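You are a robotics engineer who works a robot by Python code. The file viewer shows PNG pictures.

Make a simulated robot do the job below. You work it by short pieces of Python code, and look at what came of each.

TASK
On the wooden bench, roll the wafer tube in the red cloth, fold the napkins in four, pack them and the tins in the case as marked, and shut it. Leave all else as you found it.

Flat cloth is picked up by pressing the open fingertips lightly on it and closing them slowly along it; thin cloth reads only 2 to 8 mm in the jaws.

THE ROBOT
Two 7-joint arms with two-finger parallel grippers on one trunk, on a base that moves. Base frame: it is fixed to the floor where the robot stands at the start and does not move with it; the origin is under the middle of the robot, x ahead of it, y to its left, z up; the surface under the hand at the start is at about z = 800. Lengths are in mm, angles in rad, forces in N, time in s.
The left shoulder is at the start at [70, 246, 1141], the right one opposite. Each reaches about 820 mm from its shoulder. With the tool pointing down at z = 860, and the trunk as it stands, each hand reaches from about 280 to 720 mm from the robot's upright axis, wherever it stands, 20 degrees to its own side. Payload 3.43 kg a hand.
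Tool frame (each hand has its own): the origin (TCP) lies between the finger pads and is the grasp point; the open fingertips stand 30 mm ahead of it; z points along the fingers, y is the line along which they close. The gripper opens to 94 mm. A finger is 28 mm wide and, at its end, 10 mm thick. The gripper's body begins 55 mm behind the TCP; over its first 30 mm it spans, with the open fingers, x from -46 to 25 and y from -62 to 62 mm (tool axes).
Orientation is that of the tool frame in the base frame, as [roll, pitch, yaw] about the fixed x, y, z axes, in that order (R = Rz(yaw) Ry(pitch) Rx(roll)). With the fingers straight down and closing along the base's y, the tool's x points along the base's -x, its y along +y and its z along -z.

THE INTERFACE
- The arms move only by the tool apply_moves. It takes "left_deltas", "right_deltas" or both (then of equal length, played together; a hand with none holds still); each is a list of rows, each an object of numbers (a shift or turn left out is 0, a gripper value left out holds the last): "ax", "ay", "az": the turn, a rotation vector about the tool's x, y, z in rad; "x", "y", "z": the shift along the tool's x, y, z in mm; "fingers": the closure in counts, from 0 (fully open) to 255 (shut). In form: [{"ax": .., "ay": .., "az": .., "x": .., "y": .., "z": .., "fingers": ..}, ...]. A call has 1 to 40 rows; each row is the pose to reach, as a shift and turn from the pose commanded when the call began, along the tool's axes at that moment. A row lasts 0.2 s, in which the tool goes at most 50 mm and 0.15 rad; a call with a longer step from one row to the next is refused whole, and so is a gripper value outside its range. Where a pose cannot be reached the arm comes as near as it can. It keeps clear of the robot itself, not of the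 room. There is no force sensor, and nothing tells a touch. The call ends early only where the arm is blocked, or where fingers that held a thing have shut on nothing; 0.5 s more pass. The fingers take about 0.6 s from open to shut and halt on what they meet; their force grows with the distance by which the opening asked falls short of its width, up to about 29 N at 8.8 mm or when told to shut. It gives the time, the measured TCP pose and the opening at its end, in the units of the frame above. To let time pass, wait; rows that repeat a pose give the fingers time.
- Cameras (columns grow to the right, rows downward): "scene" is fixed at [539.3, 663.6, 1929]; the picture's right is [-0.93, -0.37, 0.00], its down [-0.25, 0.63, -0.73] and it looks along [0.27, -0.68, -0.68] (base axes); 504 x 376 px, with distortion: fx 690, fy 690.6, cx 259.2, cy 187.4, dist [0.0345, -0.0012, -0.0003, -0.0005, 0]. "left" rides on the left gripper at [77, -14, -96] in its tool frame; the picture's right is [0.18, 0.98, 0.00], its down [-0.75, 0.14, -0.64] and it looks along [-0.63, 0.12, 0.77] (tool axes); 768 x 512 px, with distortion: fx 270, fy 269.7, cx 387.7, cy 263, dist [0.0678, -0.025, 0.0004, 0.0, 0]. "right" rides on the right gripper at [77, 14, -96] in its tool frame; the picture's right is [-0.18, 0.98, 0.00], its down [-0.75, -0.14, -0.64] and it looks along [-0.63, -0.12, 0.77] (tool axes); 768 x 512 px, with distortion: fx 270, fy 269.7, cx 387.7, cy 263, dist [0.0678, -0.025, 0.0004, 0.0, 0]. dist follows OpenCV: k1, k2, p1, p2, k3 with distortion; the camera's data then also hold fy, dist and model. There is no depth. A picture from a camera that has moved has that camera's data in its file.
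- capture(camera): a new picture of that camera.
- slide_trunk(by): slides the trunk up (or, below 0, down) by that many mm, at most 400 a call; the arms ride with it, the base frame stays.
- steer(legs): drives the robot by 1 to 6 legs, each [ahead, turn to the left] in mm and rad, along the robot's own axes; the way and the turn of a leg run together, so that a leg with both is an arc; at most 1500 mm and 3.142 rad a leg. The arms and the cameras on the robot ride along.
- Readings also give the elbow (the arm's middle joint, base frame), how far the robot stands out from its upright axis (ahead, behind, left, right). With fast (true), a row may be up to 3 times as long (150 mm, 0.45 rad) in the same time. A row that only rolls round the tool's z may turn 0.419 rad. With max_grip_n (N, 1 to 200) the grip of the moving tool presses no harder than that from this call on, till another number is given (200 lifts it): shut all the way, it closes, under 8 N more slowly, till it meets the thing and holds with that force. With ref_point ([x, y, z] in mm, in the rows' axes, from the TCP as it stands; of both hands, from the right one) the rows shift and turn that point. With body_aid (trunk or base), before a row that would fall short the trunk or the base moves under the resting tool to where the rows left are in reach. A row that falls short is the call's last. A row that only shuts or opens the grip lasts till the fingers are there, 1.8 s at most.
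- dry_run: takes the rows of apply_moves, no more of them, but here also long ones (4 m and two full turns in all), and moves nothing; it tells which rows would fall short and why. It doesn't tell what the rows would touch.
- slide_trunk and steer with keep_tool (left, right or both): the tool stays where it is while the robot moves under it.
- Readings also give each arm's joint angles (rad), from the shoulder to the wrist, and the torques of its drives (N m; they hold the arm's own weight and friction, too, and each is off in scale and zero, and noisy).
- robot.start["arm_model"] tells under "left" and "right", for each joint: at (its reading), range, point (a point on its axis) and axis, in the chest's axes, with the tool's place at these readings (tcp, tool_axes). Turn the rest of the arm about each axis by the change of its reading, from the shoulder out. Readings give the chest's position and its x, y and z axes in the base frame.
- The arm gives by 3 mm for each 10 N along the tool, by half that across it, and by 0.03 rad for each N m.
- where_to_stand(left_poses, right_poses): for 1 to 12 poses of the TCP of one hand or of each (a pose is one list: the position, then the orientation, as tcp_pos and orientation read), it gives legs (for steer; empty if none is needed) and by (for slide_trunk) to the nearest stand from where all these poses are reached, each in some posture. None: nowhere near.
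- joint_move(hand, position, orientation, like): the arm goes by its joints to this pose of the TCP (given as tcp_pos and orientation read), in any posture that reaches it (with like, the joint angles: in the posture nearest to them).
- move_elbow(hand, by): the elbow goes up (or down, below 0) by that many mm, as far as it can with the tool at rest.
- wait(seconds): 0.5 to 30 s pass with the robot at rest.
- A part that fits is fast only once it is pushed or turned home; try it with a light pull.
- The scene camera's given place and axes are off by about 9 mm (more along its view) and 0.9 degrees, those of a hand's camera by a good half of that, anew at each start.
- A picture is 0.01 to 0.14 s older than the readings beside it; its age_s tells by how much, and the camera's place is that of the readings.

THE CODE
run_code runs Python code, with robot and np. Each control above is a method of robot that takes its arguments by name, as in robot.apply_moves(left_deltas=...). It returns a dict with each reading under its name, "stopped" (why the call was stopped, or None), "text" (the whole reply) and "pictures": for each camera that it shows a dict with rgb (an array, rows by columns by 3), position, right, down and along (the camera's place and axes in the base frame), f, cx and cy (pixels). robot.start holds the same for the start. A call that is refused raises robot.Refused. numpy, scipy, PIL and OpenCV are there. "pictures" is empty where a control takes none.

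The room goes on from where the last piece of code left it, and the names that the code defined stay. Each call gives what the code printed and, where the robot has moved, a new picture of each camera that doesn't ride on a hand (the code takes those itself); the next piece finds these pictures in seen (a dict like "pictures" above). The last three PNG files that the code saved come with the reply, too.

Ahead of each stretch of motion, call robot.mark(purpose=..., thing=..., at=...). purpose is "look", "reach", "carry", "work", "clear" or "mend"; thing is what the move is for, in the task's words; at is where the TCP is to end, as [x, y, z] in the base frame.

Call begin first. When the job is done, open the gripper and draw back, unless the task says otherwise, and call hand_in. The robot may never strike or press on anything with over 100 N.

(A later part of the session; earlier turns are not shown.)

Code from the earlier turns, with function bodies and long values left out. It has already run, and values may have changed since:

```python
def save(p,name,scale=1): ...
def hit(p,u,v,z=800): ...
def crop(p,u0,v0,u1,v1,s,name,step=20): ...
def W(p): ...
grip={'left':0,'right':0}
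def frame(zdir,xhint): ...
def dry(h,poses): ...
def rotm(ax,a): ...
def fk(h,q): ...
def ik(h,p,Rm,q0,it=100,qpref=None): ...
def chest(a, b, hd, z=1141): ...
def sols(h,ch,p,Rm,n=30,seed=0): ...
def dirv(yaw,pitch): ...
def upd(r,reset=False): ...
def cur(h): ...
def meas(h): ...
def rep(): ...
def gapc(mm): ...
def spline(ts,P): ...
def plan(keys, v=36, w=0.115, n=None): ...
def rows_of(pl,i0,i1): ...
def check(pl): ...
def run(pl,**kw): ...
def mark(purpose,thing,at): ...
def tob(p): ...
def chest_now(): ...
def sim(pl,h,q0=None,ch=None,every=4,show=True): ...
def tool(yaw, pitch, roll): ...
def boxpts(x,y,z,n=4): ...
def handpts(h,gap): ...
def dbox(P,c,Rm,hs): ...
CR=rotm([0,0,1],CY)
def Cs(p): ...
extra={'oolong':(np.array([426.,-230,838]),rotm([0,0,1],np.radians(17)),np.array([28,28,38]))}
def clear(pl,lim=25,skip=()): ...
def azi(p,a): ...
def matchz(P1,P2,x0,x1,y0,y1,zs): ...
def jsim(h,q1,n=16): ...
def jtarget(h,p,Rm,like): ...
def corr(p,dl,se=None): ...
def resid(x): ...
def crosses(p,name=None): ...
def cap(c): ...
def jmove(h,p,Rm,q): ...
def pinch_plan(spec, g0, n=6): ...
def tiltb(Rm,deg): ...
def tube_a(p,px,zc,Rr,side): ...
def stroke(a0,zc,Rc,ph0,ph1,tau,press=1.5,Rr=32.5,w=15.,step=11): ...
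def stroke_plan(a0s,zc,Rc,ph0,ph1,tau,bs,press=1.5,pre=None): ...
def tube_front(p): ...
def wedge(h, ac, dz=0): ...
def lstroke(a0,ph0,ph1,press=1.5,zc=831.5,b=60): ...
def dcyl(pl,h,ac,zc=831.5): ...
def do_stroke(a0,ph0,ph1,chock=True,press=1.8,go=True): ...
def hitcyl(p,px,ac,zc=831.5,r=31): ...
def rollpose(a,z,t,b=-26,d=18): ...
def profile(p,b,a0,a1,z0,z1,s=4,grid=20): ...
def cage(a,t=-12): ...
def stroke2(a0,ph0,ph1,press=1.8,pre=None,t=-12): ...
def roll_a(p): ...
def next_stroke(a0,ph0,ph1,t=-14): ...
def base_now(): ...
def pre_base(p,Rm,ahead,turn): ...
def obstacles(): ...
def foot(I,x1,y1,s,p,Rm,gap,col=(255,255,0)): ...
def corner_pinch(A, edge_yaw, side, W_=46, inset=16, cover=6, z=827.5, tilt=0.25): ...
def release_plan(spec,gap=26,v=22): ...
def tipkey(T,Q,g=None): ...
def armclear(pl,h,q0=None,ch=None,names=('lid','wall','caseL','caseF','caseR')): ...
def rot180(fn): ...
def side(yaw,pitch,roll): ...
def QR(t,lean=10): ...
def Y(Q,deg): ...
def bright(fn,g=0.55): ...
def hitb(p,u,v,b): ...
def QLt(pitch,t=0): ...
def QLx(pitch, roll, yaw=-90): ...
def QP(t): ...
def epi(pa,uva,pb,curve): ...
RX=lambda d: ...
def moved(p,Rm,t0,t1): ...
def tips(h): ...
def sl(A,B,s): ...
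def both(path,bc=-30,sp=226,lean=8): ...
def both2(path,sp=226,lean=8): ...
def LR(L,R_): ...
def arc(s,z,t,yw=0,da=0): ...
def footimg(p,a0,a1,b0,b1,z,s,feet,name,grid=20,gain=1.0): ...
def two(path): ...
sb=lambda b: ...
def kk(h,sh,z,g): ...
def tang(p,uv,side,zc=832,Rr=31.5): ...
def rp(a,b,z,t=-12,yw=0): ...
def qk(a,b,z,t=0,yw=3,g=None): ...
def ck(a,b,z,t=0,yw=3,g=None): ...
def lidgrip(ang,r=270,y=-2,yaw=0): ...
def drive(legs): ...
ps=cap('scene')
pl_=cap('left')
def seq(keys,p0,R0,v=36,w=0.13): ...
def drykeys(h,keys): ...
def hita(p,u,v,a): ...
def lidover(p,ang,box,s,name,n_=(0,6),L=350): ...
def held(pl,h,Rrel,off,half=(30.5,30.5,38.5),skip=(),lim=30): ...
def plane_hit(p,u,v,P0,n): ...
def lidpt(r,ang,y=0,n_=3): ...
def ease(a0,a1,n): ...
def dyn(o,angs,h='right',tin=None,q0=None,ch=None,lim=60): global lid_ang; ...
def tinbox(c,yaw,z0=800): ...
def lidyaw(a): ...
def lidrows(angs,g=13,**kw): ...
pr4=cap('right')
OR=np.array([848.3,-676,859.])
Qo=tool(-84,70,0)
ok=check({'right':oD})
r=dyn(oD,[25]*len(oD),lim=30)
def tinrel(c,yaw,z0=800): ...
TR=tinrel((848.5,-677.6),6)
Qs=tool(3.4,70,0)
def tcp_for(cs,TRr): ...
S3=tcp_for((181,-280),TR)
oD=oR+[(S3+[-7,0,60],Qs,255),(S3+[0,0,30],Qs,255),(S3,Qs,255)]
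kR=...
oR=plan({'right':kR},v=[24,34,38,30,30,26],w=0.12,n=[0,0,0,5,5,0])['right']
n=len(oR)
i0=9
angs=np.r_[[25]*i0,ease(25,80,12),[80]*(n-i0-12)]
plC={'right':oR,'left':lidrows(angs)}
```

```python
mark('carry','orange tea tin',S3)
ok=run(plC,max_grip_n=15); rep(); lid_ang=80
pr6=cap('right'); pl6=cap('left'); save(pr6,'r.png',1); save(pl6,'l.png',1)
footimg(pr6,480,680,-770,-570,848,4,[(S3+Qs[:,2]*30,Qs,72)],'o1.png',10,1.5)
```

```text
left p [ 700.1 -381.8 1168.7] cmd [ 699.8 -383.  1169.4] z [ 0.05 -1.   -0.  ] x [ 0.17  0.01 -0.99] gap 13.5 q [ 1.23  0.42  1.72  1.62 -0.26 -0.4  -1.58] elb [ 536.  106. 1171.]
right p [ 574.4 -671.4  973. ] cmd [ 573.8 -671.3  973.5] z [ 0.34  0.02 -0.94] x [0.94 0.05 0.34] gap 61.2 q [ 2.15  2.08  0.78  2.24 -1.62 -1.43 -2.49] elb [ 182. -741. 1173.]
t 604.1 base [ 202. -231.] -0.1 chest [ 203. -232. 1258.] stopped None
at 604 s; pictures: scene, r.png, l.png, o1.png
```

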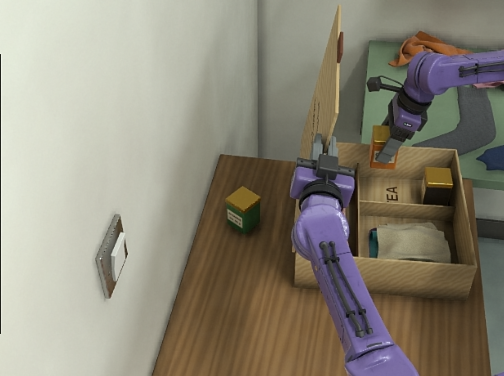

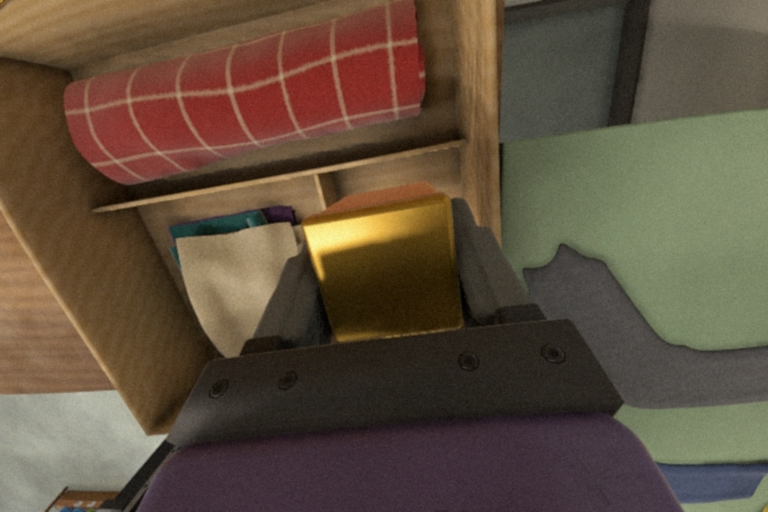

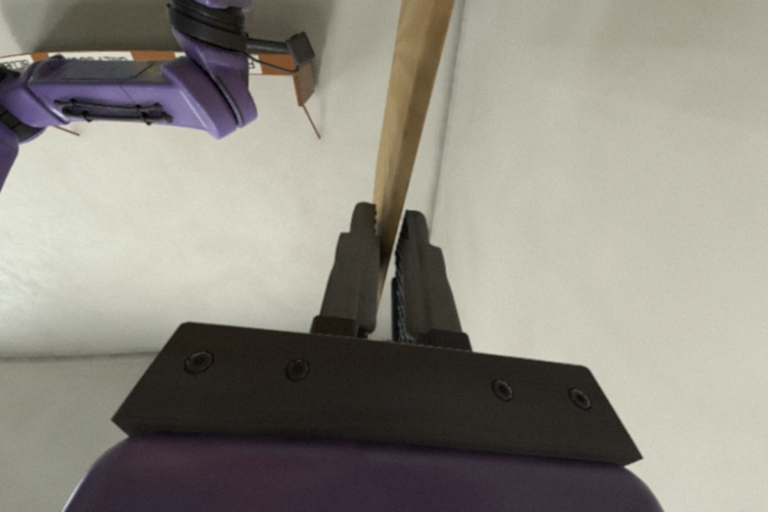

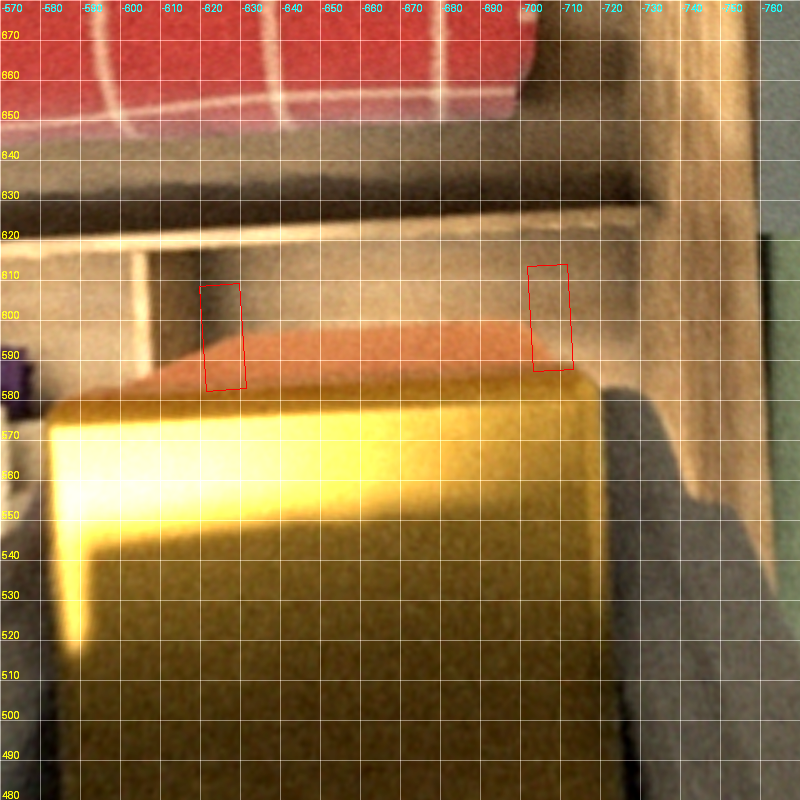

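```python
S3=np.array([584.5,-667.5,865.5])
oD=plan({'right':[(S3+[-4,-1,55],Qs,None),(S3+[-1,0,14],Qs,None),(S3,Qs,None)]},v=[27,21,8])['right']
ok=check({'right':oD}); r=dyn(oD,[80]*len(oD),tin=TR,lim=20)
if ok and run({'right':oD}):
    rep(); pr7=cap('right'); save(pr7,'r.png',1)
```

```text
6 rows: every row is in reach
dyn {('tin', 'div1'): (9, 5), ('fing', 'div1'): (17, 5), ('fing', 'div2'): (15, 5), ('body', 'caseR'): (9, 5), ('tin', 'bench'): (6, 5)} q [ 2.29  1.92  0.32  2.04 -1.91 -1.02 -2.51]
left p [ 700.  -382.  1168.6] cmd [ 699.8 -383.  1169.4] z [ 0.05 -1.   -0.  ] x [ 0.17  0.01 -0.99] gap 13.5 q [ 1.23  0.42  1.72  1.62 -0.26 -0.4  -1.58] elb [ 536.  106. 1171.]
right p [ 584.7 -668.   865.8] cmd [ 584.5 -667.5  865.5] z [ 0.34  0.02 -0.94] x [0.94 0.06 0.34] gap 61.2 q [ 2.3   1.93  0.32  2.03 -1.9  -1.03 -2.52] elb [ 221. -752. 1175.]
t 605.6 base [ 202. -231.] -0.1 chest [ 203. -232. 1259.] stopped None
at 606 s; pictures: scene, r.png
```

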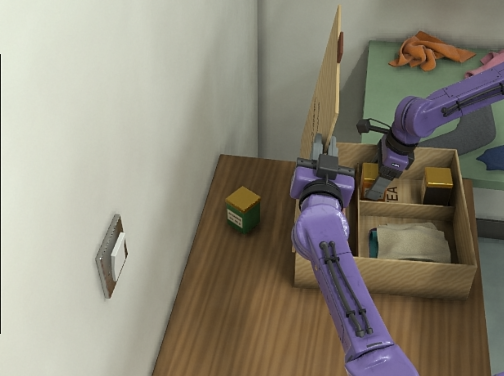

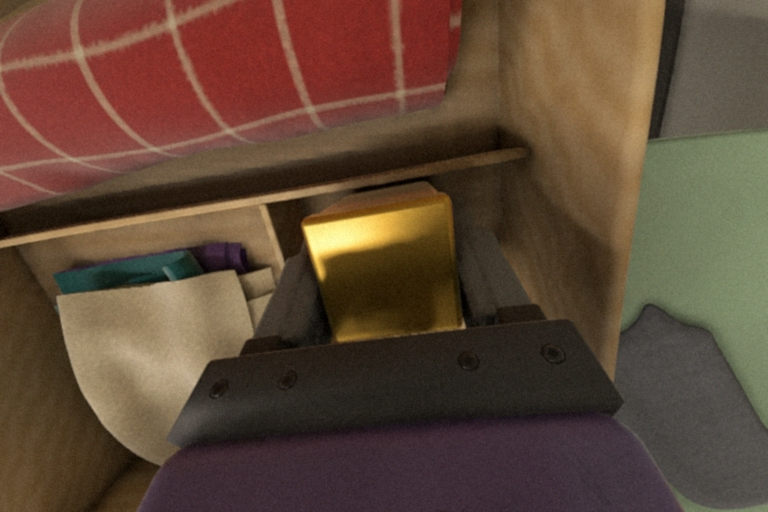

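```python
crop(pr4,320,285,420,355,9,'c1.png',10); bright('c1.png')
crop(pl_,405,165,465,220,14,'c2.png',5)
crop(cap('scene'),215,180,275,240,14,'c3.png',5)
```

```text
at 606 s; pictures: c1.png, c2.png, c3.png
```

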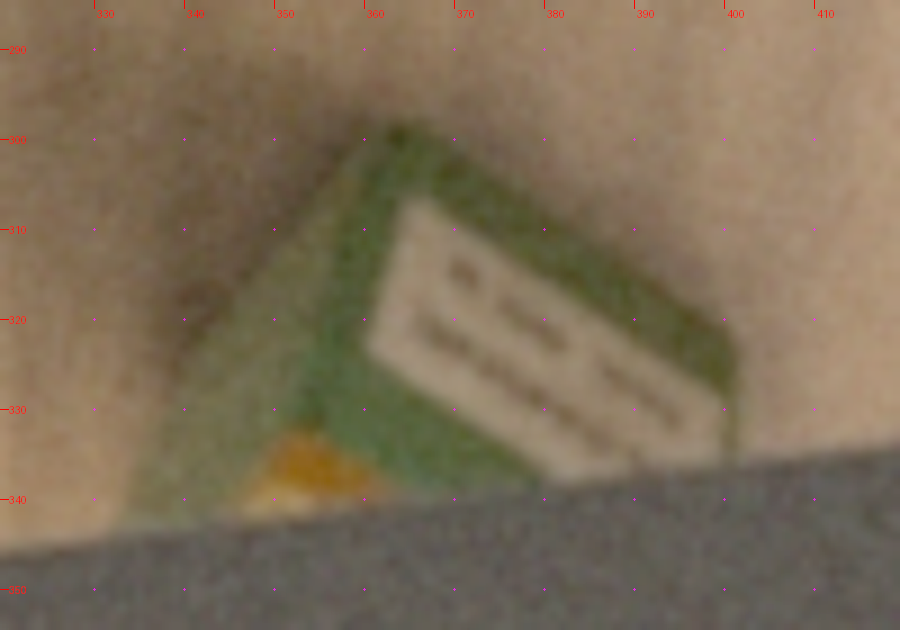

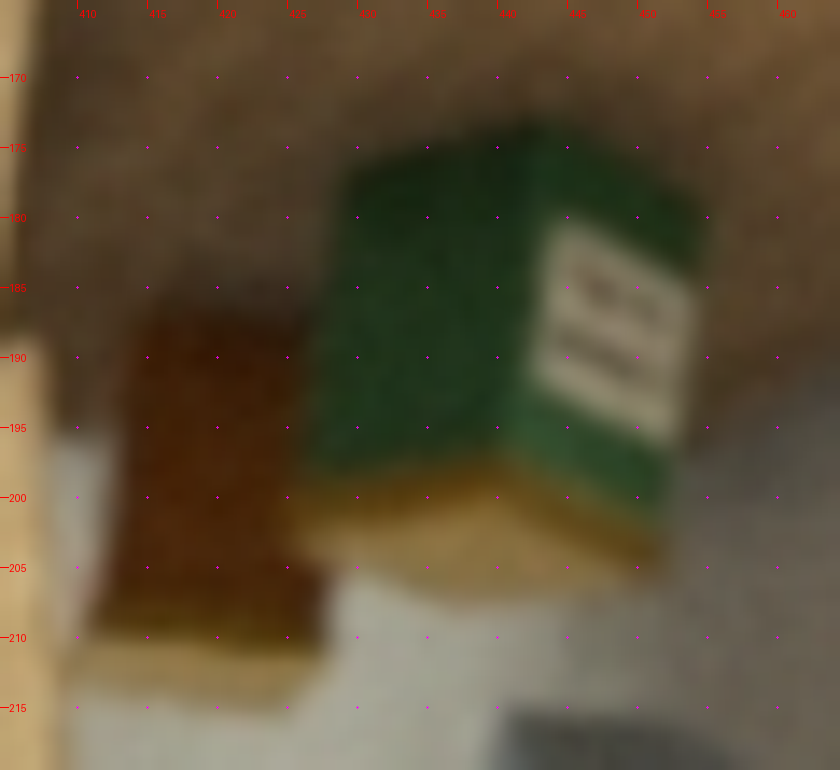

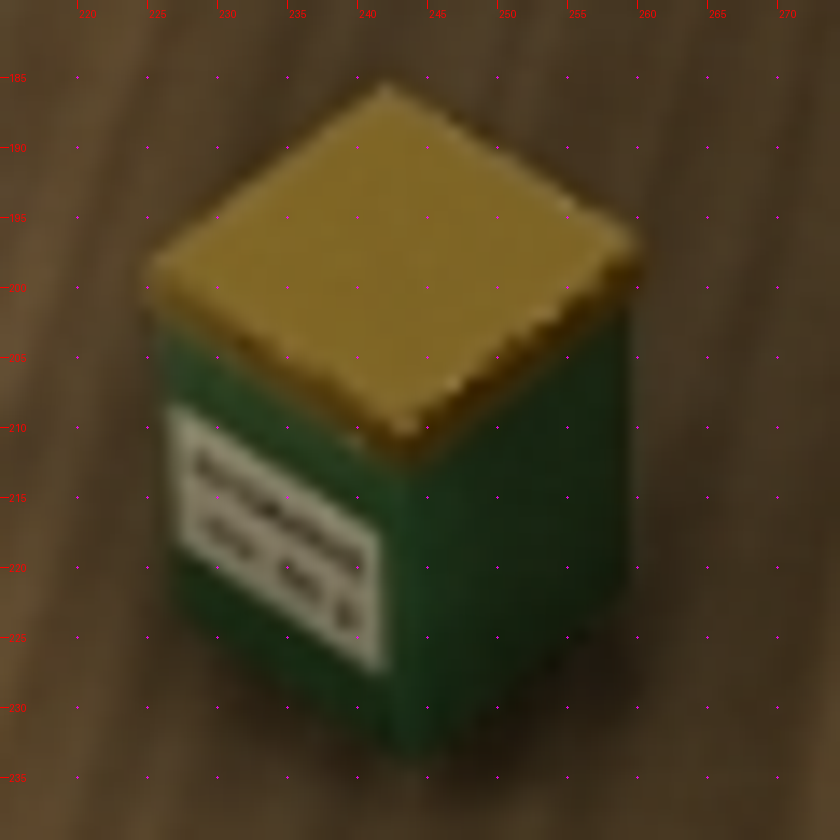

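```python
B=[hit(pr4,u,v,800) for u,v in [(339,326),(363,297.5),(401.5,322)]]; print(np.round(B,1), (B[0]+B[2])/2, np.degrees(np.arctan2(*(B[1]-B[2])[[1,0]])), np.degrees(np.arctan2(*(B[0]-B[1])[[1,0]])))
T=[hit(ps,u,v,877) for u,v in [(224.5,198.5),(242,185.5),(260.5,196.7),(243.3,210.5)]]; print(np.round(T,1),np.mean(T,0),np.degrees(np.arctan2(*(T[1]-T[2]+T[0]-T[3])[[1,0]])))
GR=np.array([871,-545,859.]); Qn=tool(-35,70,0)
extra['orange']=tinbox(S3+[1.6,0,0],3.4,806)
gk=dict(grip); grip['right']=gapc(73)
kR=[(S3+[-10,0,50],Qs,73),(S3+[-22,-25,100],tool(-3,70,0),74),((555,-800,995),tool(-22,72,0),78),((620,-890,1020),tool(-42,72,0),82),((750,-820,1035),tool(-45,72,0),86),((835,-650,1010),tool(-38,70,0),88),(GR+[0,0,88],Qn,88)]
oR=plan({'right':kR},v=[25,30,36,26,32,38,30],w=0.12)['right']; grip.update(gk); n=len(oR)
for i,(p,Q,f) in enumerate(oR): print(i,p.round(),end='; ')
print()
for i0 in (3,4,5,6):
    angs=np.r_[[80]*i0,ease(80,25,12),[25]*(n-i0-12)]
    dyn(oR,angs,lim=45)
```

```text
[[ 907.4 -538.8  800. ]
 [ 880.  -578.3  800. ]
 [ 835.1 -550.4  800. ]] [ 871.25 -544.6   800.  ] -31.823371912223248 55.25132423165024
[[ 910.5 -545.4  877. ]
 [ 879.3 -592.5  877. ]
 [ 833.  -562.6  877. ]
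 [ 863.5 -514.6  877. ]] [ 871.56 -553.79  877.  ] -33.02319704558729
0 [ 582. -668.  877.]; 1 [ 579. -668.  895.]; 2 [ 574. -668.  916.]; 3 [ 568. -676.  943.]; 4 [ 562. -692.  966.]; 5 [ 560. -714.  976.]; 6 [ 557. -744.  983.]; 7 [ 556. -774.  989.]; 8 [ 555. -800.  995.]; 9 [ 559. -823. 1001.]; 10 [ 570. -847. 1006.]; 11 [ 585. -869. 1011.]; 12 [ 602. -884. 1016.]; 13 [ 620. -890. 1020.]; 14 [ 642. -886. 1024.]; 15 [ 669. -874. 1028.]; 16 [ 699. -858. 1032.]; 17 [ 727. -839. 1034.]; 18 [ 750. -820. 1035.]; 19 [ 768. -798. 1034.]; 20 [ 784. -770. 1031.]; 21 [ 799. -739. 1027.]; 22 [ 813. -707. 1022.]; 23 [ 825. -677. 1016.]; 24 [ 835. -650. 1010.]; 25 [ 845. -625. 1000.]; 26 [ 854. -598.  985.]; 27 [ 862. -574.  968.]; 28 [ 868. -555.  955.]; 29 [ 871. -545.  947.]; 
dyn {('fing', 'caseR'): (19, 3), ('fing', 'div1'): (20, 0), ('fing', 'div2'): (10, 0), ('fing', 'bench'): (44, 0), ('fing', 'rollc'): (42, 0), ('fing', 'stack'): (34, 0), ('fing', 'orange'): (5, 2), ('body', 'caseR'): (13, 0), ('body', 'orange'): (41, 0), ('cam', 'lid'): (31, 7), ('body', 'lid'): (10, 9), ('arm', 'lid'): (1, 9), ('fing', 'lid'): (40, 9), ('fing', 'green'): (39, 29), ('cam', 'wall'): (39, 29)} q [ 1.71  0.53  0.85  1.11 -1.22 -1.07 -1.61]
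dyn {('fing', 'caseR'): (19, 3), ('fing', 'div1'): (20, 0), ('fing', 'div2'): (10, 0), ('fing', 'bench'): (44, 0), ('fing', 'rollc'): (42, 0), ('fing', 'stack'): (34, 0), ('fing', 'orange'): (5, 2), ('body', 'caseR'): (13, 0), ('body', 'orange'): (41, 0), ('arm', 'lid'): (13, 9), ('body', 'lid'): (24, 9), ('fing', 'green'): (39, 29), ('cam', 'wall'): (39, 29)} q [ 1.71  0.53  0.85  1.11 -1.22 -1.07 -1.61]
dyn {('fing', 'caseR'): (19, 3), ('fing', 'div1'): (20, 0), ('fing', 'div2'): (10, 0), ('fing', 'bench'): (44, 0), ('fing', 'rollc'): (42, 0), ('fing', 'stack'): (34, 0), ('fing', 'orange'): (5, 2), ('body', 'caseR'): (13, 0), ('body', 'orange'): (41, 0), ('arm', 'lid'): (23, 10), ('body', 'lid'): (31, 10), ('fing', 'green'): (39, 29), ('cam', 'wall'): (39, 29)} q [ 1.71  0.53  0.85  1.11 -1.22 -1.07 -1.61]
dyn {('fing', 'caseR'): (19, 3), ('fing', 'div1'): (20, 0), ('fing', 'div2'): (10, 0), ('fing', 'bench'): (44, 0), ('fing', 'rollc'): (42, 0), ('fing', 'stack'): (34, 0), ('fing', 'orange'): (5, 2), ('body', 'caseR'): (13, 0), ('body', 'orange'): (41, 0), ('arm', 'lid'): (35, 11), ('body', 'lid'): (43, 11), ('fing', 'green'): (39, 29), ('cam', 'wall'): (39, 29)} q [ 1.71  0.53  0.85  1.11 -1.22 -1.07 -1.61]
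at 606 s; pictures: none, as the robot has not moved
```

```python
i0=7; angs=np.r_[[80]*i0,ease(80,25,12),[25]*(n-i0-12)]
r=dyn(oR,angs,lim=45)
plD={'right':[(S3,Qs,gapc(73))]*3+oR,'left':lidrows(np.r_[[80]*3,angs])}
ok=check(plD)
if ok and r.get(('arm','lid'),(99,))[0]>25 and r.get(('body','lid'),(99,))[0]>25:
    mark('clear','orange tea tin',S3+[-22,-25,100])
    a={h:plD[h][:3] for h in plD}; b={h:plD[h][3:] for h in plD}
    run({'right':[(S3,Qs,gapc(73))]})
    mark('reach','green tea tin',GR)
    run(b); rep(); lid_ang=25
    pr8=cap('right'); save(pr8,'r.png',1)
    footimg(pr8,780,970,-640,-450,877,4,[(GR+Qn[:,2]*30,Qn,88)],'o1.png',10,1.3)
```

```text
dyn {('fing', 'caseR'): (19, 3), ('fing', 'div1'): (20, 0), ('fing', 'div2'): (10, 0), ('fing', 'bench'): (44, 0), ('fing', 'rollc'): (42, 0), ('fing', 'stack'): (34, 0), ('fing', 'orange'): (5, 2), ('body', 'caseR'): (13, 0), ('body', 'orange'): (41, 0), ('arm', 'lid'): (44, 12), ('fing', 'green'): (39, 29), ('cam', 'wall'): (39, 29)} q [ 1.71  0.53  0.85  1.11 -1.22 -1.07 -1.61]
33 rows: every row is in reach
left p [ 500.3 -392.5 1018.3] cmd [ 500.5 -393.4 1019.8] z [-0.08 -1.    0.06] x [ 0.9  -0.1  -0.42] gap 13.9 q [ 0.46  0.44  1.87  1.91 -0.84 -0.43 -2.64] elb [ 402.  114. 1017.]
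right p [ 871.  -545.1  946.1] cmd [ 871. -545.  947.] z [ 0.28 -0.2  -0.94] x [ 0.77 -0.54  0.34] gap 88.1 q [ 1.71  0.53  0.85  1.11 -1.22 -1.07 -1.61] elb [ 533. -606. 1276.]
t 612.7 base [ 202. -231.] -0.1 chest [ 203. -232. 1258.] stopped None
at 613 s; pictures: scene, r.png, o1.png
```

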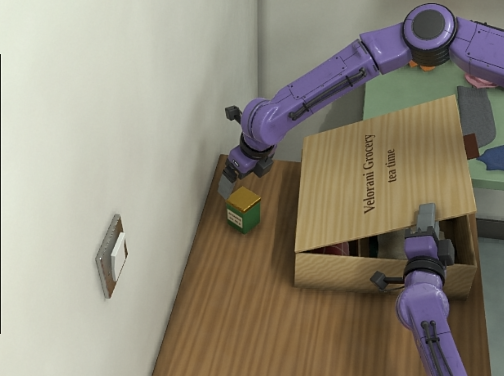

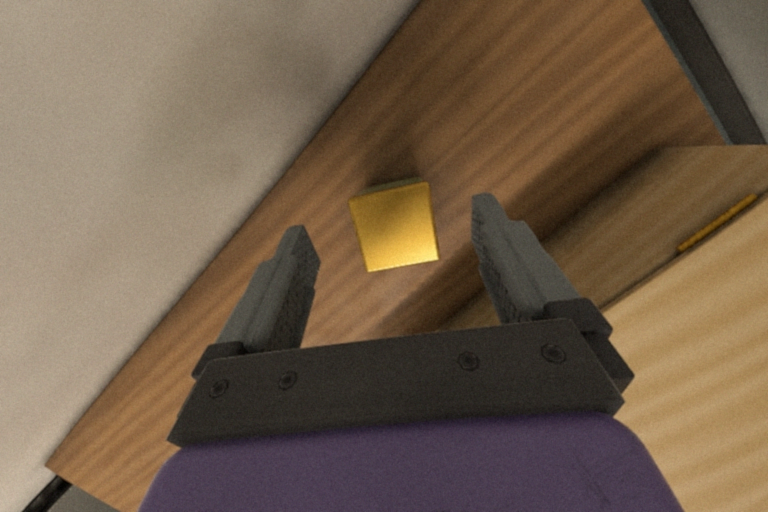

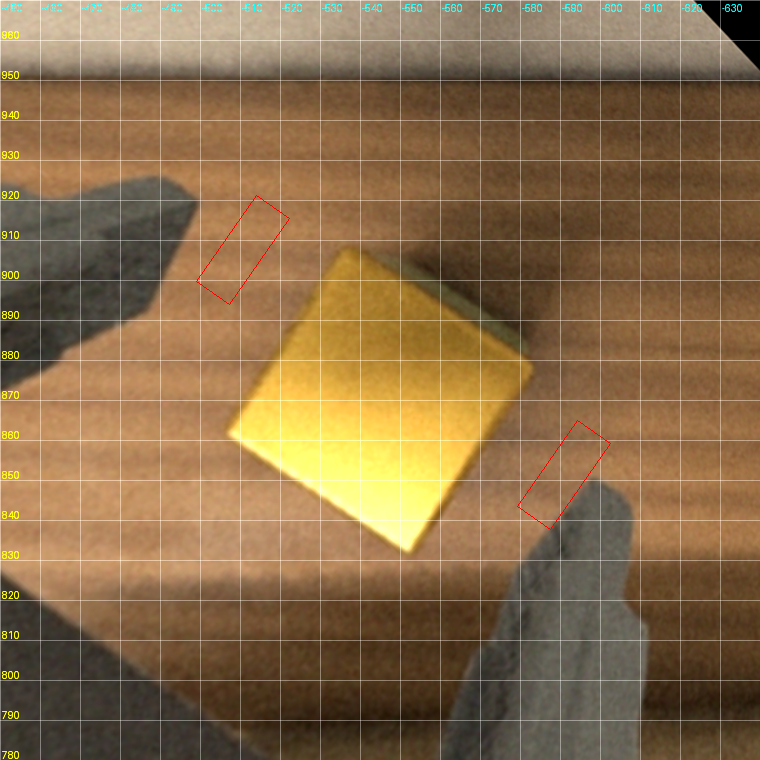

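```python
GR=np.array([868.7,-544.1,862.]); Qn=tool(-33.2,70,0); extra['green']=tinbox((870,-545),-33.2)
oD=plan({'right':[(GR+[0,0,45],Qn,84),(GR,Qn,76)]},v=[24,16])['right']
ok=check({'right':oD}); r=dyn(oD,[25]*len(oD),lim=40)
if ok and min(v[0] for v in r.values())>4:
    if run({'right':oD}):
        run({'right':[(GR,Qn,255)]},max_grip_n=15)
    rep(); pr9=cap('right'); save(pr9,'r.png',1)
    TR=tinrel((870,-545),-33.2); extra.pop('green',None)
    S2=tcp_for((110,-281),TR); print(S2.round(1))
    kR=[(GR+[-2,-2,60],Qn,None),((835,-630,1005),tool(-38,70,0),None),((775,-790,1030),tool(-42,70,0),None),((670,-890,1020),tool(-42,70,0),None),((565,-878,1008),tool(-32,70,0),None),((540,-765,1000),tool(-12,70,0),None),(S2+[4,-3,108],Qs,None)]
    oR=plan({'right':kR},v=[24,34,38,34,30,30,26],w=0.12,n=[0,0,0,0,5,5,0])['right']; n=len(oR)
    for i,(p,Q,f) in enumerate(oR): print(i,p.round(),end='; ')
    print()
    for i0 in (11,12,13,14):
        angs=np.r_[[25]*i0,ease(25,76,12),[76]*(n-i0-12)]
        dyn(oR,angs,tin=TR,lim=45)
    check({'right':oR+[(S2+[0,0,z],Qs,255) for z in (60,30,0)]})
```

```text
5 rows: every row is in reach
dyn {('fing', 'green'): (7, 4), ('body', 'caseB'): (27, 4), ('body', 'lid'): (20, 4), ('fing', 'bench'): (29, 4), ('body', 'green'): (31, 4)} q [ 1.51  0.44  0.86  0.93 -1.27 -0.92 -1.7 ]
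left p [ 500.2 -392.5 1018.3] cmd [ 500.5 -393.4 1019.8] z [-0.08 -1.    0.06] x [ 0.9  -0.1  -0.42] gap 13.9 q [ 0.46  0.44  1.87  1.91 -0.84 -0.43 -2.64] elb [ 402.  114. 1016.]
right p [ 869.1 -544.1  861.4] cmd [ 868.7 -544.1  862. ] z [ 0.28 -0.19 -0.94] x [ 0.79 -0.52  0.34] gap 61.2 q [ 1.52  0.43  0.83  0.92 -1.24 -0.91 -1.71] elb [ 542. -580. 1224.]
t 615.2 base [ 202. -231.] -0.1 chest [ 203. -232. 1258.] stopped None
[ 517.  -671.9  868.5]
0 [ 868. -544.  877.]; 1 [ 868. -545.  899.]; 2 [ 867. -546.  922.]; 3 [ 863. -555.  945.]; 4 [ 855. -576.  970.]; 5 [ 845. -603.  991.]; 6 [ 835. -630. 1005.]; 7 [ 825. -659. 1013.]; 8 [ 814. -693. 1020.]; 9 [ 803. -728. 1025.]; 10 [ 789. -762. 1029.]; 11 [ 775. -790. 1030.]; 12 [ 758. -816. 1029.]; 13 [ 737. -843. 1028.]; 14 [ 715. -867. 1025.]; 15 [ 692. -884. 1022.]; 16 [ 670. -890. 1020.]; 17 [ 647. -889. 1018.]; 18 [ 622. -888. 1015.]; 19 [ 598. -885. 1013.]; 20 [ 578. -882. 1010.]; 21 [ 565. -878. 1008.]; 22 [ 558. -867. 1006.]; 23 [ 553. -846. 1005.]; 24 [ 548. -819. 1004.]; 25 [ 544. -790. 1002.]; 26 [ 540. -765. 1000.]; 27 [ 535. -739.  995.]; 28 [ 529. -711.  988.]; 29 [ 524. -688.  981.]; 30 [ 521. -675.  976.]; 
dyn {('fing', 'bench'): (44, 0), ('body', 'caseB'): (30, 0), ('body', 'lid'): (24, 0), ('cam', 'wall'): (41, 0), ('tin', 'bench'): (15, 0), ('tin', 'lid'): (44, 7), ('arm', 'lid'): (38, 16), ('tin', 'caseR'): (22, 28), ('tin', 'orange'): (32, 30), ('tin', 'oolong'): (34, 30)} q [ 2.13  2.36  0.86  2.38 -1.62 -1.56 -2.61]
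dyn {('fing', 'bench'): (44, 0), ('body', 'caseB'): (30, 0), ('body', 'lid'): (24, 0), ('cam', 'wall'): (41, 0), ('tin', 'bench'): (15, 0), ('tin', 'lid'): (44, 7), ('arm', 'lid'): (40, 17), ('tin', 'caseR'): (22, 28), ('tin', 'orange'): (32, 30), ('tin', 'oolong'): (34, 30)} q [ 2.13  2.36  0.86  2.38 -1.62 -1.56 -2.61]
dyn {('fing', 'bench'): (44, 0), ('body', 'caseB'): (30, 0), ('body', 'lid'): (24, 0), ('cam', 'wall'): (41, 0), ('tin', 'bench'): (15, 0), ('tin', 'lid'): (44, 7), ('arm', 'lid'): (41, 18), ('tin', 'caseR'): (22, 28), ('tin', 'orange'): (32, 30), ('tin', 'oolong'): (34, 30)} q [ 2.13  2.36  0.86  2.38 -1.62 -1.56 -2.61]
dyn {('fing', 'bench'): (44, 0), ('body', 'caseB'): (30, 0), ('body', 'lid'): (24, 0), ('cam', 'wall'): (41, 0), ('tin', 'bench'): (15, 0), ('tin', 'lid'): (44, 7), ('arm', 'lid'): (43, 18), ('tin', 'caseR'): (22, 28), ('tin', 'orange'): (32, 30), ('tin', 'oolong'): (34, 30)} q [ 2.13  2.36  0.86  2.38 -1.62 -1.56 -2.61]
34 rows: every row is in reach
at 615 s; pictures: scene, r.png
```

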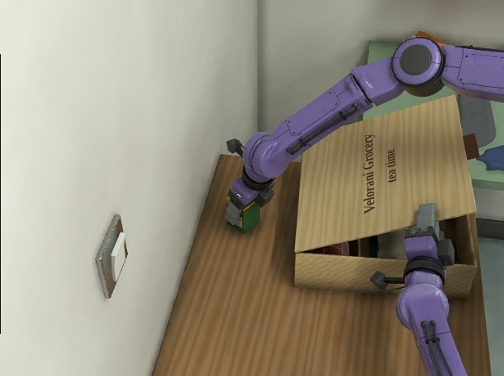

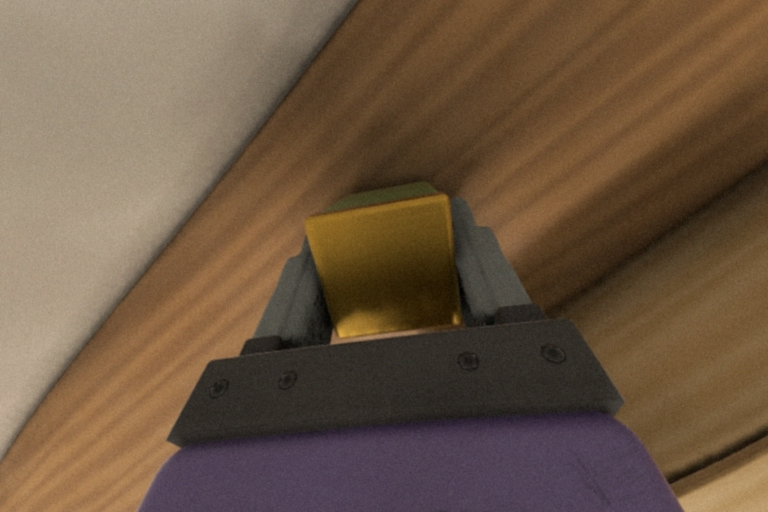

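```python
i0=13; angs=np.r_[[25]*i0,ease(25,76,12),[76]*(n-i0-12)]
plE={'right':oR,'left':lidrows(angs)}
if check(plE):
    mark('carry','green tea tin',S2)
    ok=run(plE,max_grip_n=15); rep(); lid_ang=76
    pr10=cap('right'); save(pr10,'r.png',1); ps10=cap('scene'); crop(ps10,330,110,490,270,6,'c1.png',0)
    footimg(pr10,460,660,-770,-570,883,4,[(S2+Qs[:,2]*30,Qs,72)],'o1.png',10,1.5)
```

```text
31 rows: every row is in reach
left p [ 681.1 -382.6 1164.9] cmd [ 681.3 -383.9 1165.7] z [ 0.05 -1.    0.01] x [ 0.24  0.01 -0.97] gap 13.5 q [ 1.2   0.44  1.73  1.69 -0.33 -0.35 -1.64] elb [ 530.  112. 1163.]
right p [ 520.8 -674.6  976.1] cmd [ 521.  -674.9  976.5] z [ 0.34  0.02 -0.94] x [0.94 0.05 0.34] gap 61.2 q [ 2.06  2.32  0.89  2.38 -1.62 -1.49 -2.61] elb [ 121. -705. 1158.]
t 621.9 base [ 202. -231.] -0.1 chest [ 203. -232. 1259.] stopped None
at 622 s; pictures: scene, r.png, c1.png, o1.png
```

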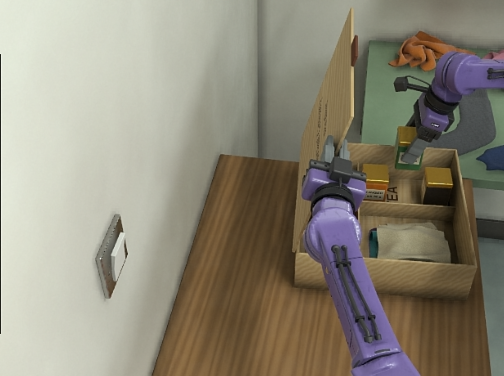

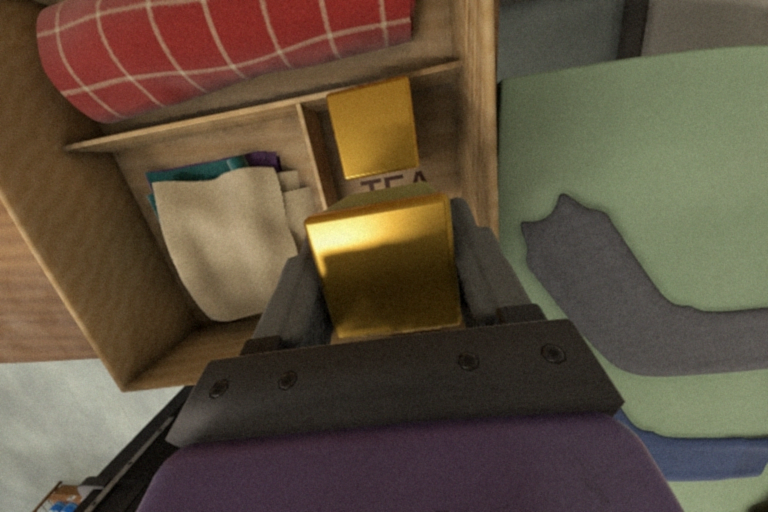

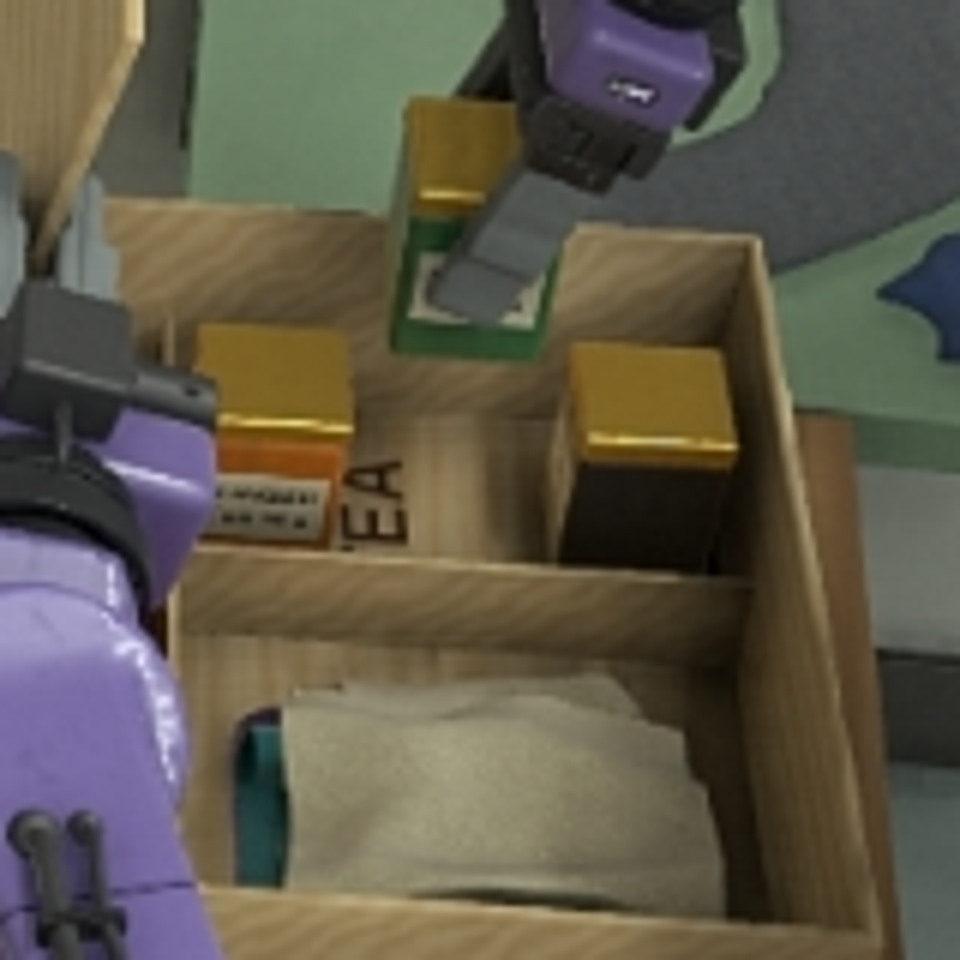

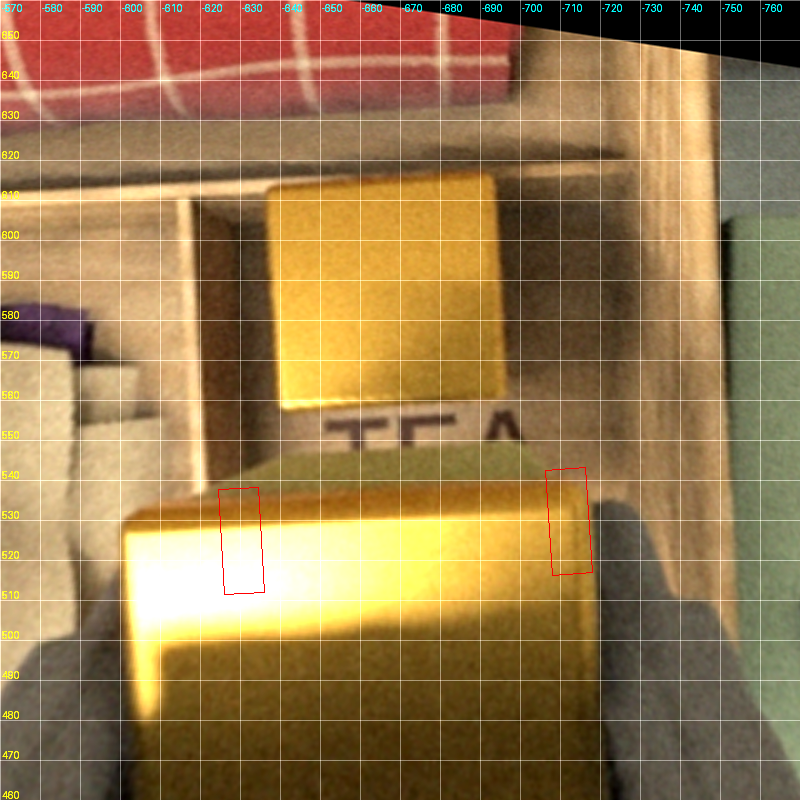

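```python
oD=plan({'right':[(S2+[0,0,80],Qs,None),(S2+[0,0,14],Qs,None),(S2,Qs,None)]},v=[16,23,8])['right']
ok=check({'right':oD}); r=dyn(oD,[76]*len(oD),tin=TR,lim=20)
if ok and run({'right':oD}):
    rep(); pr11=cap('right'); save(pr11,'r.png',1); crop(cap('scene'),330,110,490,270,6,'c1.png',0)
```

```text
7 rows: every row is in reach
dyn {('tin', 'oolong'): (8, 2), ('tin', 'orange'): (7, 6), ('fing', 'orange'): (15, 3), ('fing', 'div2'): (17, 4), ('body', 'caseR'): (9, 6), ('fing', 'oolong'): (16, 6), ('tin', 'bench'): (7, 6)} q [ 2.16  2.34  0.53  2.19 -1.95 -1.2  -2.72]
left p [ 681.2 -382.6 1164.9] cmd [ 681.3 -383.9 1165.7] z [ 0.05 -1.    0.01] x [ 0.24  0.01 -0.97] gap 13.7 q [ 1.2   0.44  1.73  1.69 -0.33 -0.35 -1.64] elb [ 531.  111. 1163.]
right p [ 516.8 -672.4  868.6] cmd [ 517.  -671.9  868.5] z [ 0.34  0.02 -0.94] x [0.94 0.05 0.34] gap 61.2 q [ 2.09  2.27  0.55  2.19 -1.95 -1.13 -2.69] elb [ 134. -709. 1150.]
t 623.7 base [ 202. -231.] -0.1 chest [ 203. -232. 1258.] stopped None
at 624 s; pictures: scene, r.png, c1.png
```

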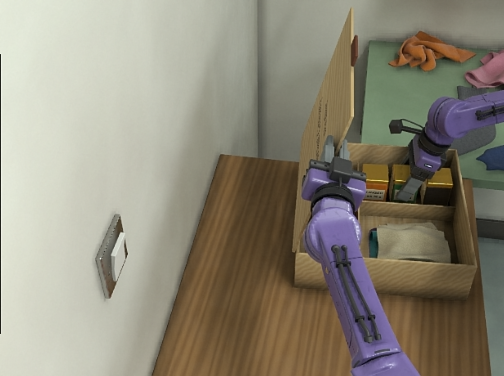

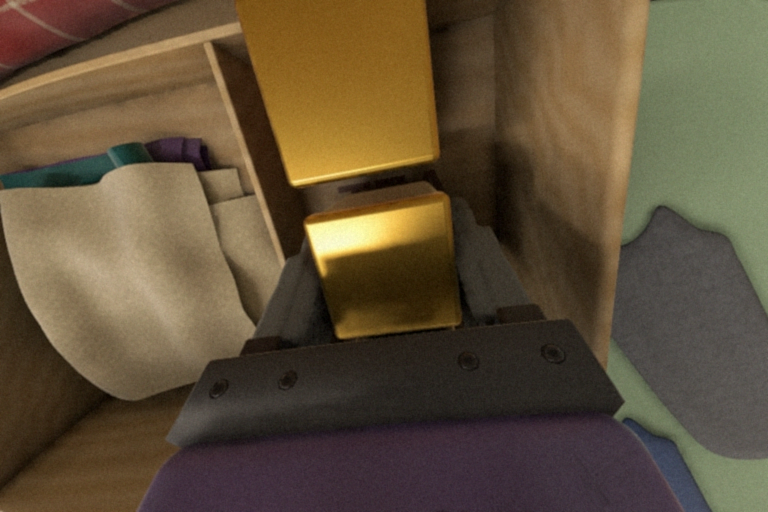

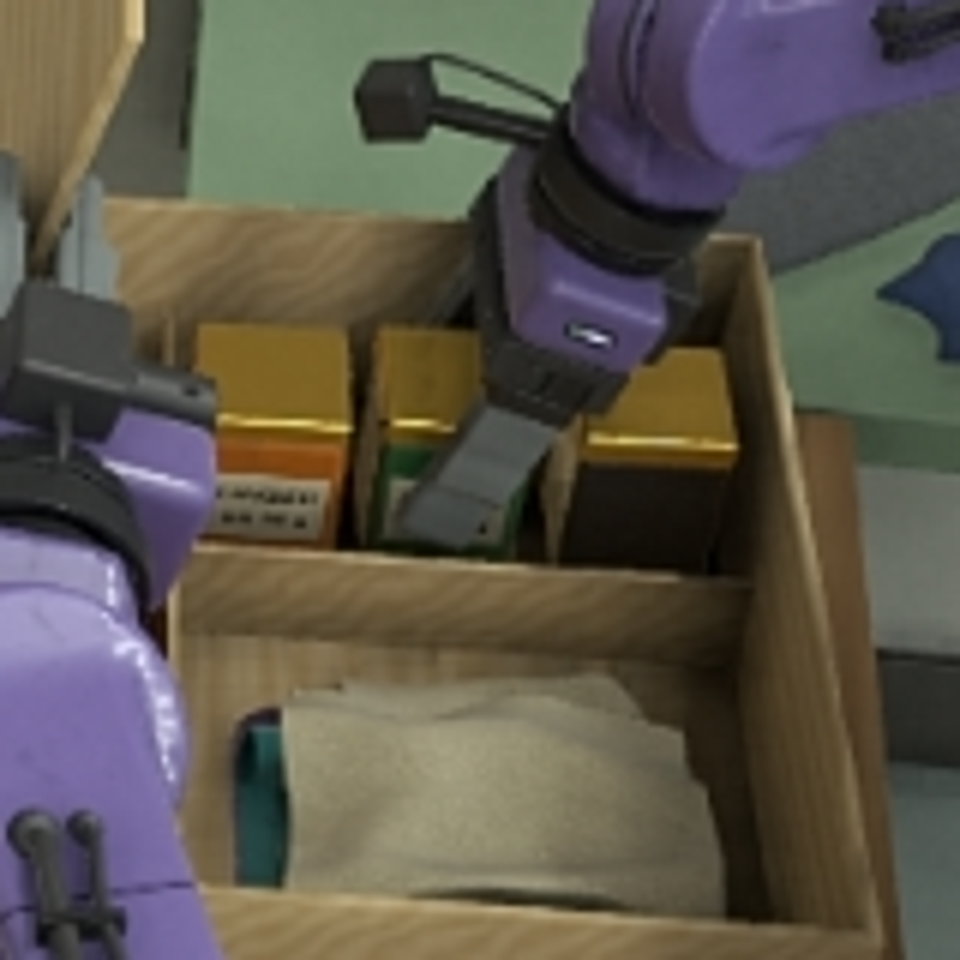

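```python
extra['green']=tinbox(S2+[1.6,0,0],3.4,806)
def lidramp(ang,phi,s,g,r=270,yaw=0,ye=2.5):
    P,u,nn=lidpt(r,ang,ye,0); z=CR@np.array([0,-1.,0]); Q=rotm(nn,np.radians(yaw))@frame(z,-u)@rotm([1,0,0],np.radians(phi))
    E=P+s*Q[:,2]; return (E-30*Q[:,2]+g/2*Q[:,1],Q,gapc(g))
print(lidramp(76,0,34.5,13)[0].round(1),cur('left')[0].round(1),lidramp(76,0,34.5,13)[1][:,1].round(2))
def rampat(a):
    t=float(np.interp(a,[8,50],[1,0])); e=float(np.interp(a,[60,76],[0,1]))
    p,Q,f=lidramp(a,28*t,34.5-14.5*t,13+19*t,yaw=lidyaw(a)*(1-t))
    return (p-Q[:,1]*3.5*e,Q,f)
gk=dict(grip); grip['right']=gapc(73)
kR=[(S2+[-6,0,50],Qs,73),(S2+[-8,-25,100],tool(-6,71,0),74),((515,-800,995),tool(-30,76,0),82),((520,-885,1005),tool(-62,84,0),94)]
oR=plan({'right':kR},v=[25,30,34,26],w=0.125)['right']; grip.update(gk); n1=len(oR)
i0=8; angs=np.r_[[76]*i0,ease(76,6,17)]; oR=oR+[oR[-1]]*(len(angs)-n1)
oL=[rampat(a) for a in angs]
plF={'right':oR,'left':oL}; print(n1); check(plF); dyn(oR,angs,lim=45); sim(plF,'left',every=3)
dyn(oL,angs,h='left',lim=30)
```

```text
[ 684.7 -383.8 1166.6] [ 681.3 -383.9 1165.7] [0.97 0.05 0.24]
14
25 rows: every row is in reach
dyn {('fing', 'caseR'): (18, 0), ('fing', 'div2'): (11, 0), ('fing', 'stack'): (37, 0), ('fing', 'oolong'): (23, 1), ('fing', 'orange'): (18, 0), ('fing', 'green'): (6, 1), ('body', 'caseR'): (15, 0), ('body', 'caseF'): (40, 0), ('body', 'oolong'): (33, 0), ('body', 'green'): (43, 0)} q [ 1.95  1.97  1.15  1.69 -1.26 -1.75 -1.77]
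0 [ 681. -384. 1166.] [ 1.2   0.44  1.72  1.69 -0.33 -0.34 -1.64] [ 531.  111. 1164.] 0.0 0.0
3 [ 681. -384. 1166.] [ 1.2   0.44  1.72  1.69 -0.33 -0.34 -1.64] [ 531.  111. 1164.] 0.0 0.0
6 [ 681. -384. 1166.] [ 1.2   0.44  1.72  1.69 -0.33 -0.34 -1.64] [ 531.  111. 1164.] 0.0 0.0
9 [ 661. -385. 1160.] [ 1.16  0.46  1.73  1.76 -0.38 -0.3  -1.72] [ 525.  115. 1154.] 0.0 0.0
12 [ 611. -388. 1139.] [ 1.02  0.48  1.75  1.89 -0.54 -0.23 -1.93] [ 507.  123. 1123.] 0.0 0.0
15 [ 554. -389. 1095.] [ 0.92  0.5   1.7   1.97 -0.71 -0.24 -2.14] [ 489.  128. 1099.] 0.0 0.0
18 [ 510. -388. 1039.] [ 1.14  0.49  1.4   2.02 -0.93 -0.12 -2.17] [ 516.  125. 1142.] 0.0 0.0
21 [ 486. -388.  985.] [ 1.58  0.24  0.94  2.04 -0.96  0.31 -2.27] [ 560.   59. 1244.] 0.0 0.0
24 [ 477. -389.  950.] [ 1.68  0.05  0.79  2.03 -0.85  0.54 -2.45] [ 564.    6. 1270.] 0.0 0.0
dyn {('fing', 'lid'): (1, 7), ('fing', 'caseL'): (9, 24)} q [ 1.68  0.05  0.79  2.03 -0.85  0.54 -2.45]
at 624 s; pictures: scene
```

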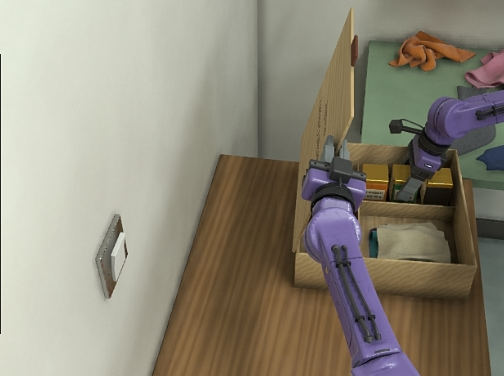

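```python
mark('clear','green tea tin',(520,-885,1005))
run({'right':[(S2,Qs,gapc(73))]})
run({'right':oR[:n1]}); rep()
pr12=cap('right'); save(pr12,'r.png',1); ps12=cap('scene'); crop(ps12,280,110,500,320,4.5,'c1.png',0)
```

```text
left p [ 681.2 -382.6 1164.9] cmd [ 681.3 -383.9 1165.7] z [ 0.05 -1.    0.01] x [ 0.24  0.01 -0.97] gap 13.5 q [ 1.2   0.44  1.73  1.69 -0.33 -0.35 -1.64] elb [ 530.  112. 1163.]
right p [ 520.5 -885.5 1004.9] cmd [ 520. -885. 1005.] z [ 0.05 -0.09 -0.99] x [ 0.47 -0.88  0.1 ] gap 94.0 q [ 1.94  1.97  1.16  1.68 -1.26 -1.74 -1.77] elb [ 195. -755. 1217.]
t 627.7 base [ 202. -231.] -0.1 chest [ 203. -232. 1259.] stopped None
at 628 s; pictures: scene, r.png, c1.png
```

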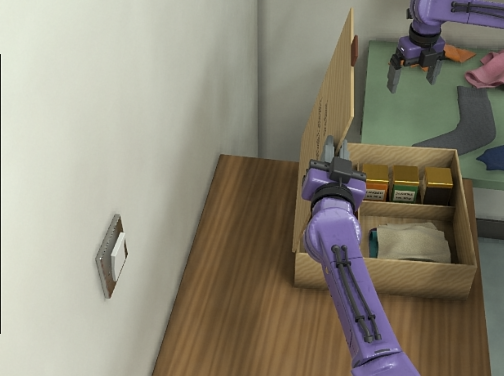

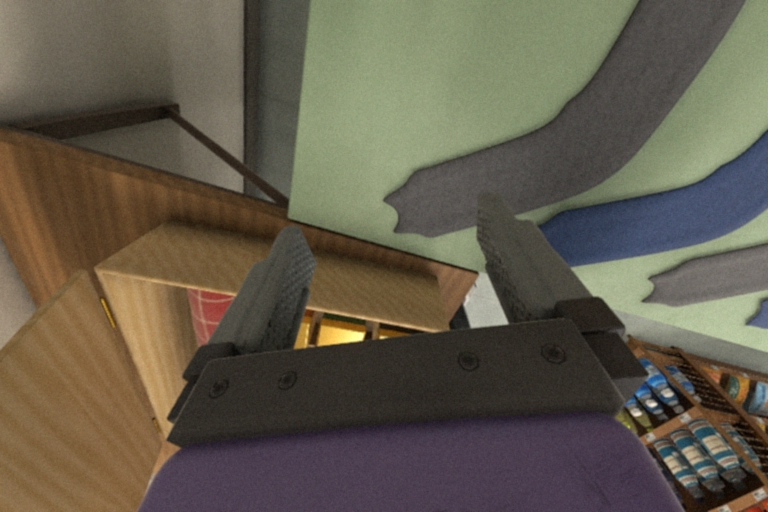

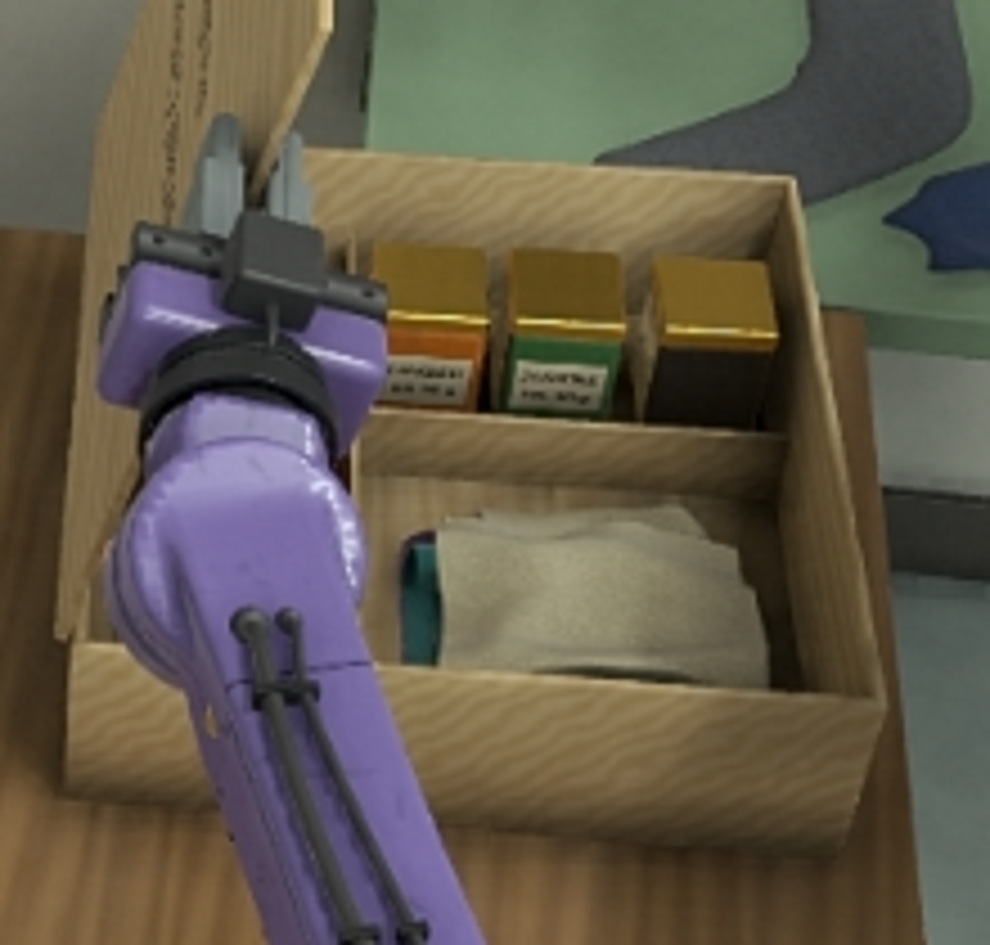

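```python
oL2=oL[i0:]
r=dyn([(*cur('right'),0)]*len(oL2),angs[i0:],lim=80)
if check({'left':oL2}) and min([v[0] for v in r.values()]+[99])>30:
    mark('work','case lid',oL2[-1][0])
    run({'left':oL2}); rep(); lid_ang=6
    pl13=cap('left'); pr13=cap('right'); save(pl13,'l.png',1.5); save(pr13,'r.png',1)
```

```text
dyn {('arm', 'lid'): (69, 7), ('body', 'lid'): (60, 8)} q [ 1.94  1.97  1.16  1.68 -1.26 -1.74 -1.77]
17 rows: every row is in reach
left p [ 477.8 -387.4  949.2] cmd [ 477.1 -388.8  949.9] z [-0.01 -0.88 -0.47] x [ 0.99  0.05 -0.1 ] gap 32.6 q [ 1.68  0.05  0.79  2.03 -0.86  0.53 -2.45] elb [ 564.    8. 1270.]
right p [ 520.6 -884.8 1004.9] cmd [ 520. -885. 1005.] z [ 0.05 -0.09 -0.99] x [ 0.47 -0.88  0.11] gap 94.0 q [ 1.94  1.97  1.16  1.69 -1.26 -1.74 -1.77] elb [ 195. -755. 1217.]
t 631.6 base [ 202. -231.] -0.1 chest [ 203. -232. 1259.] stopped None
at 632 s; pictures: scene, l.png, r.png
```

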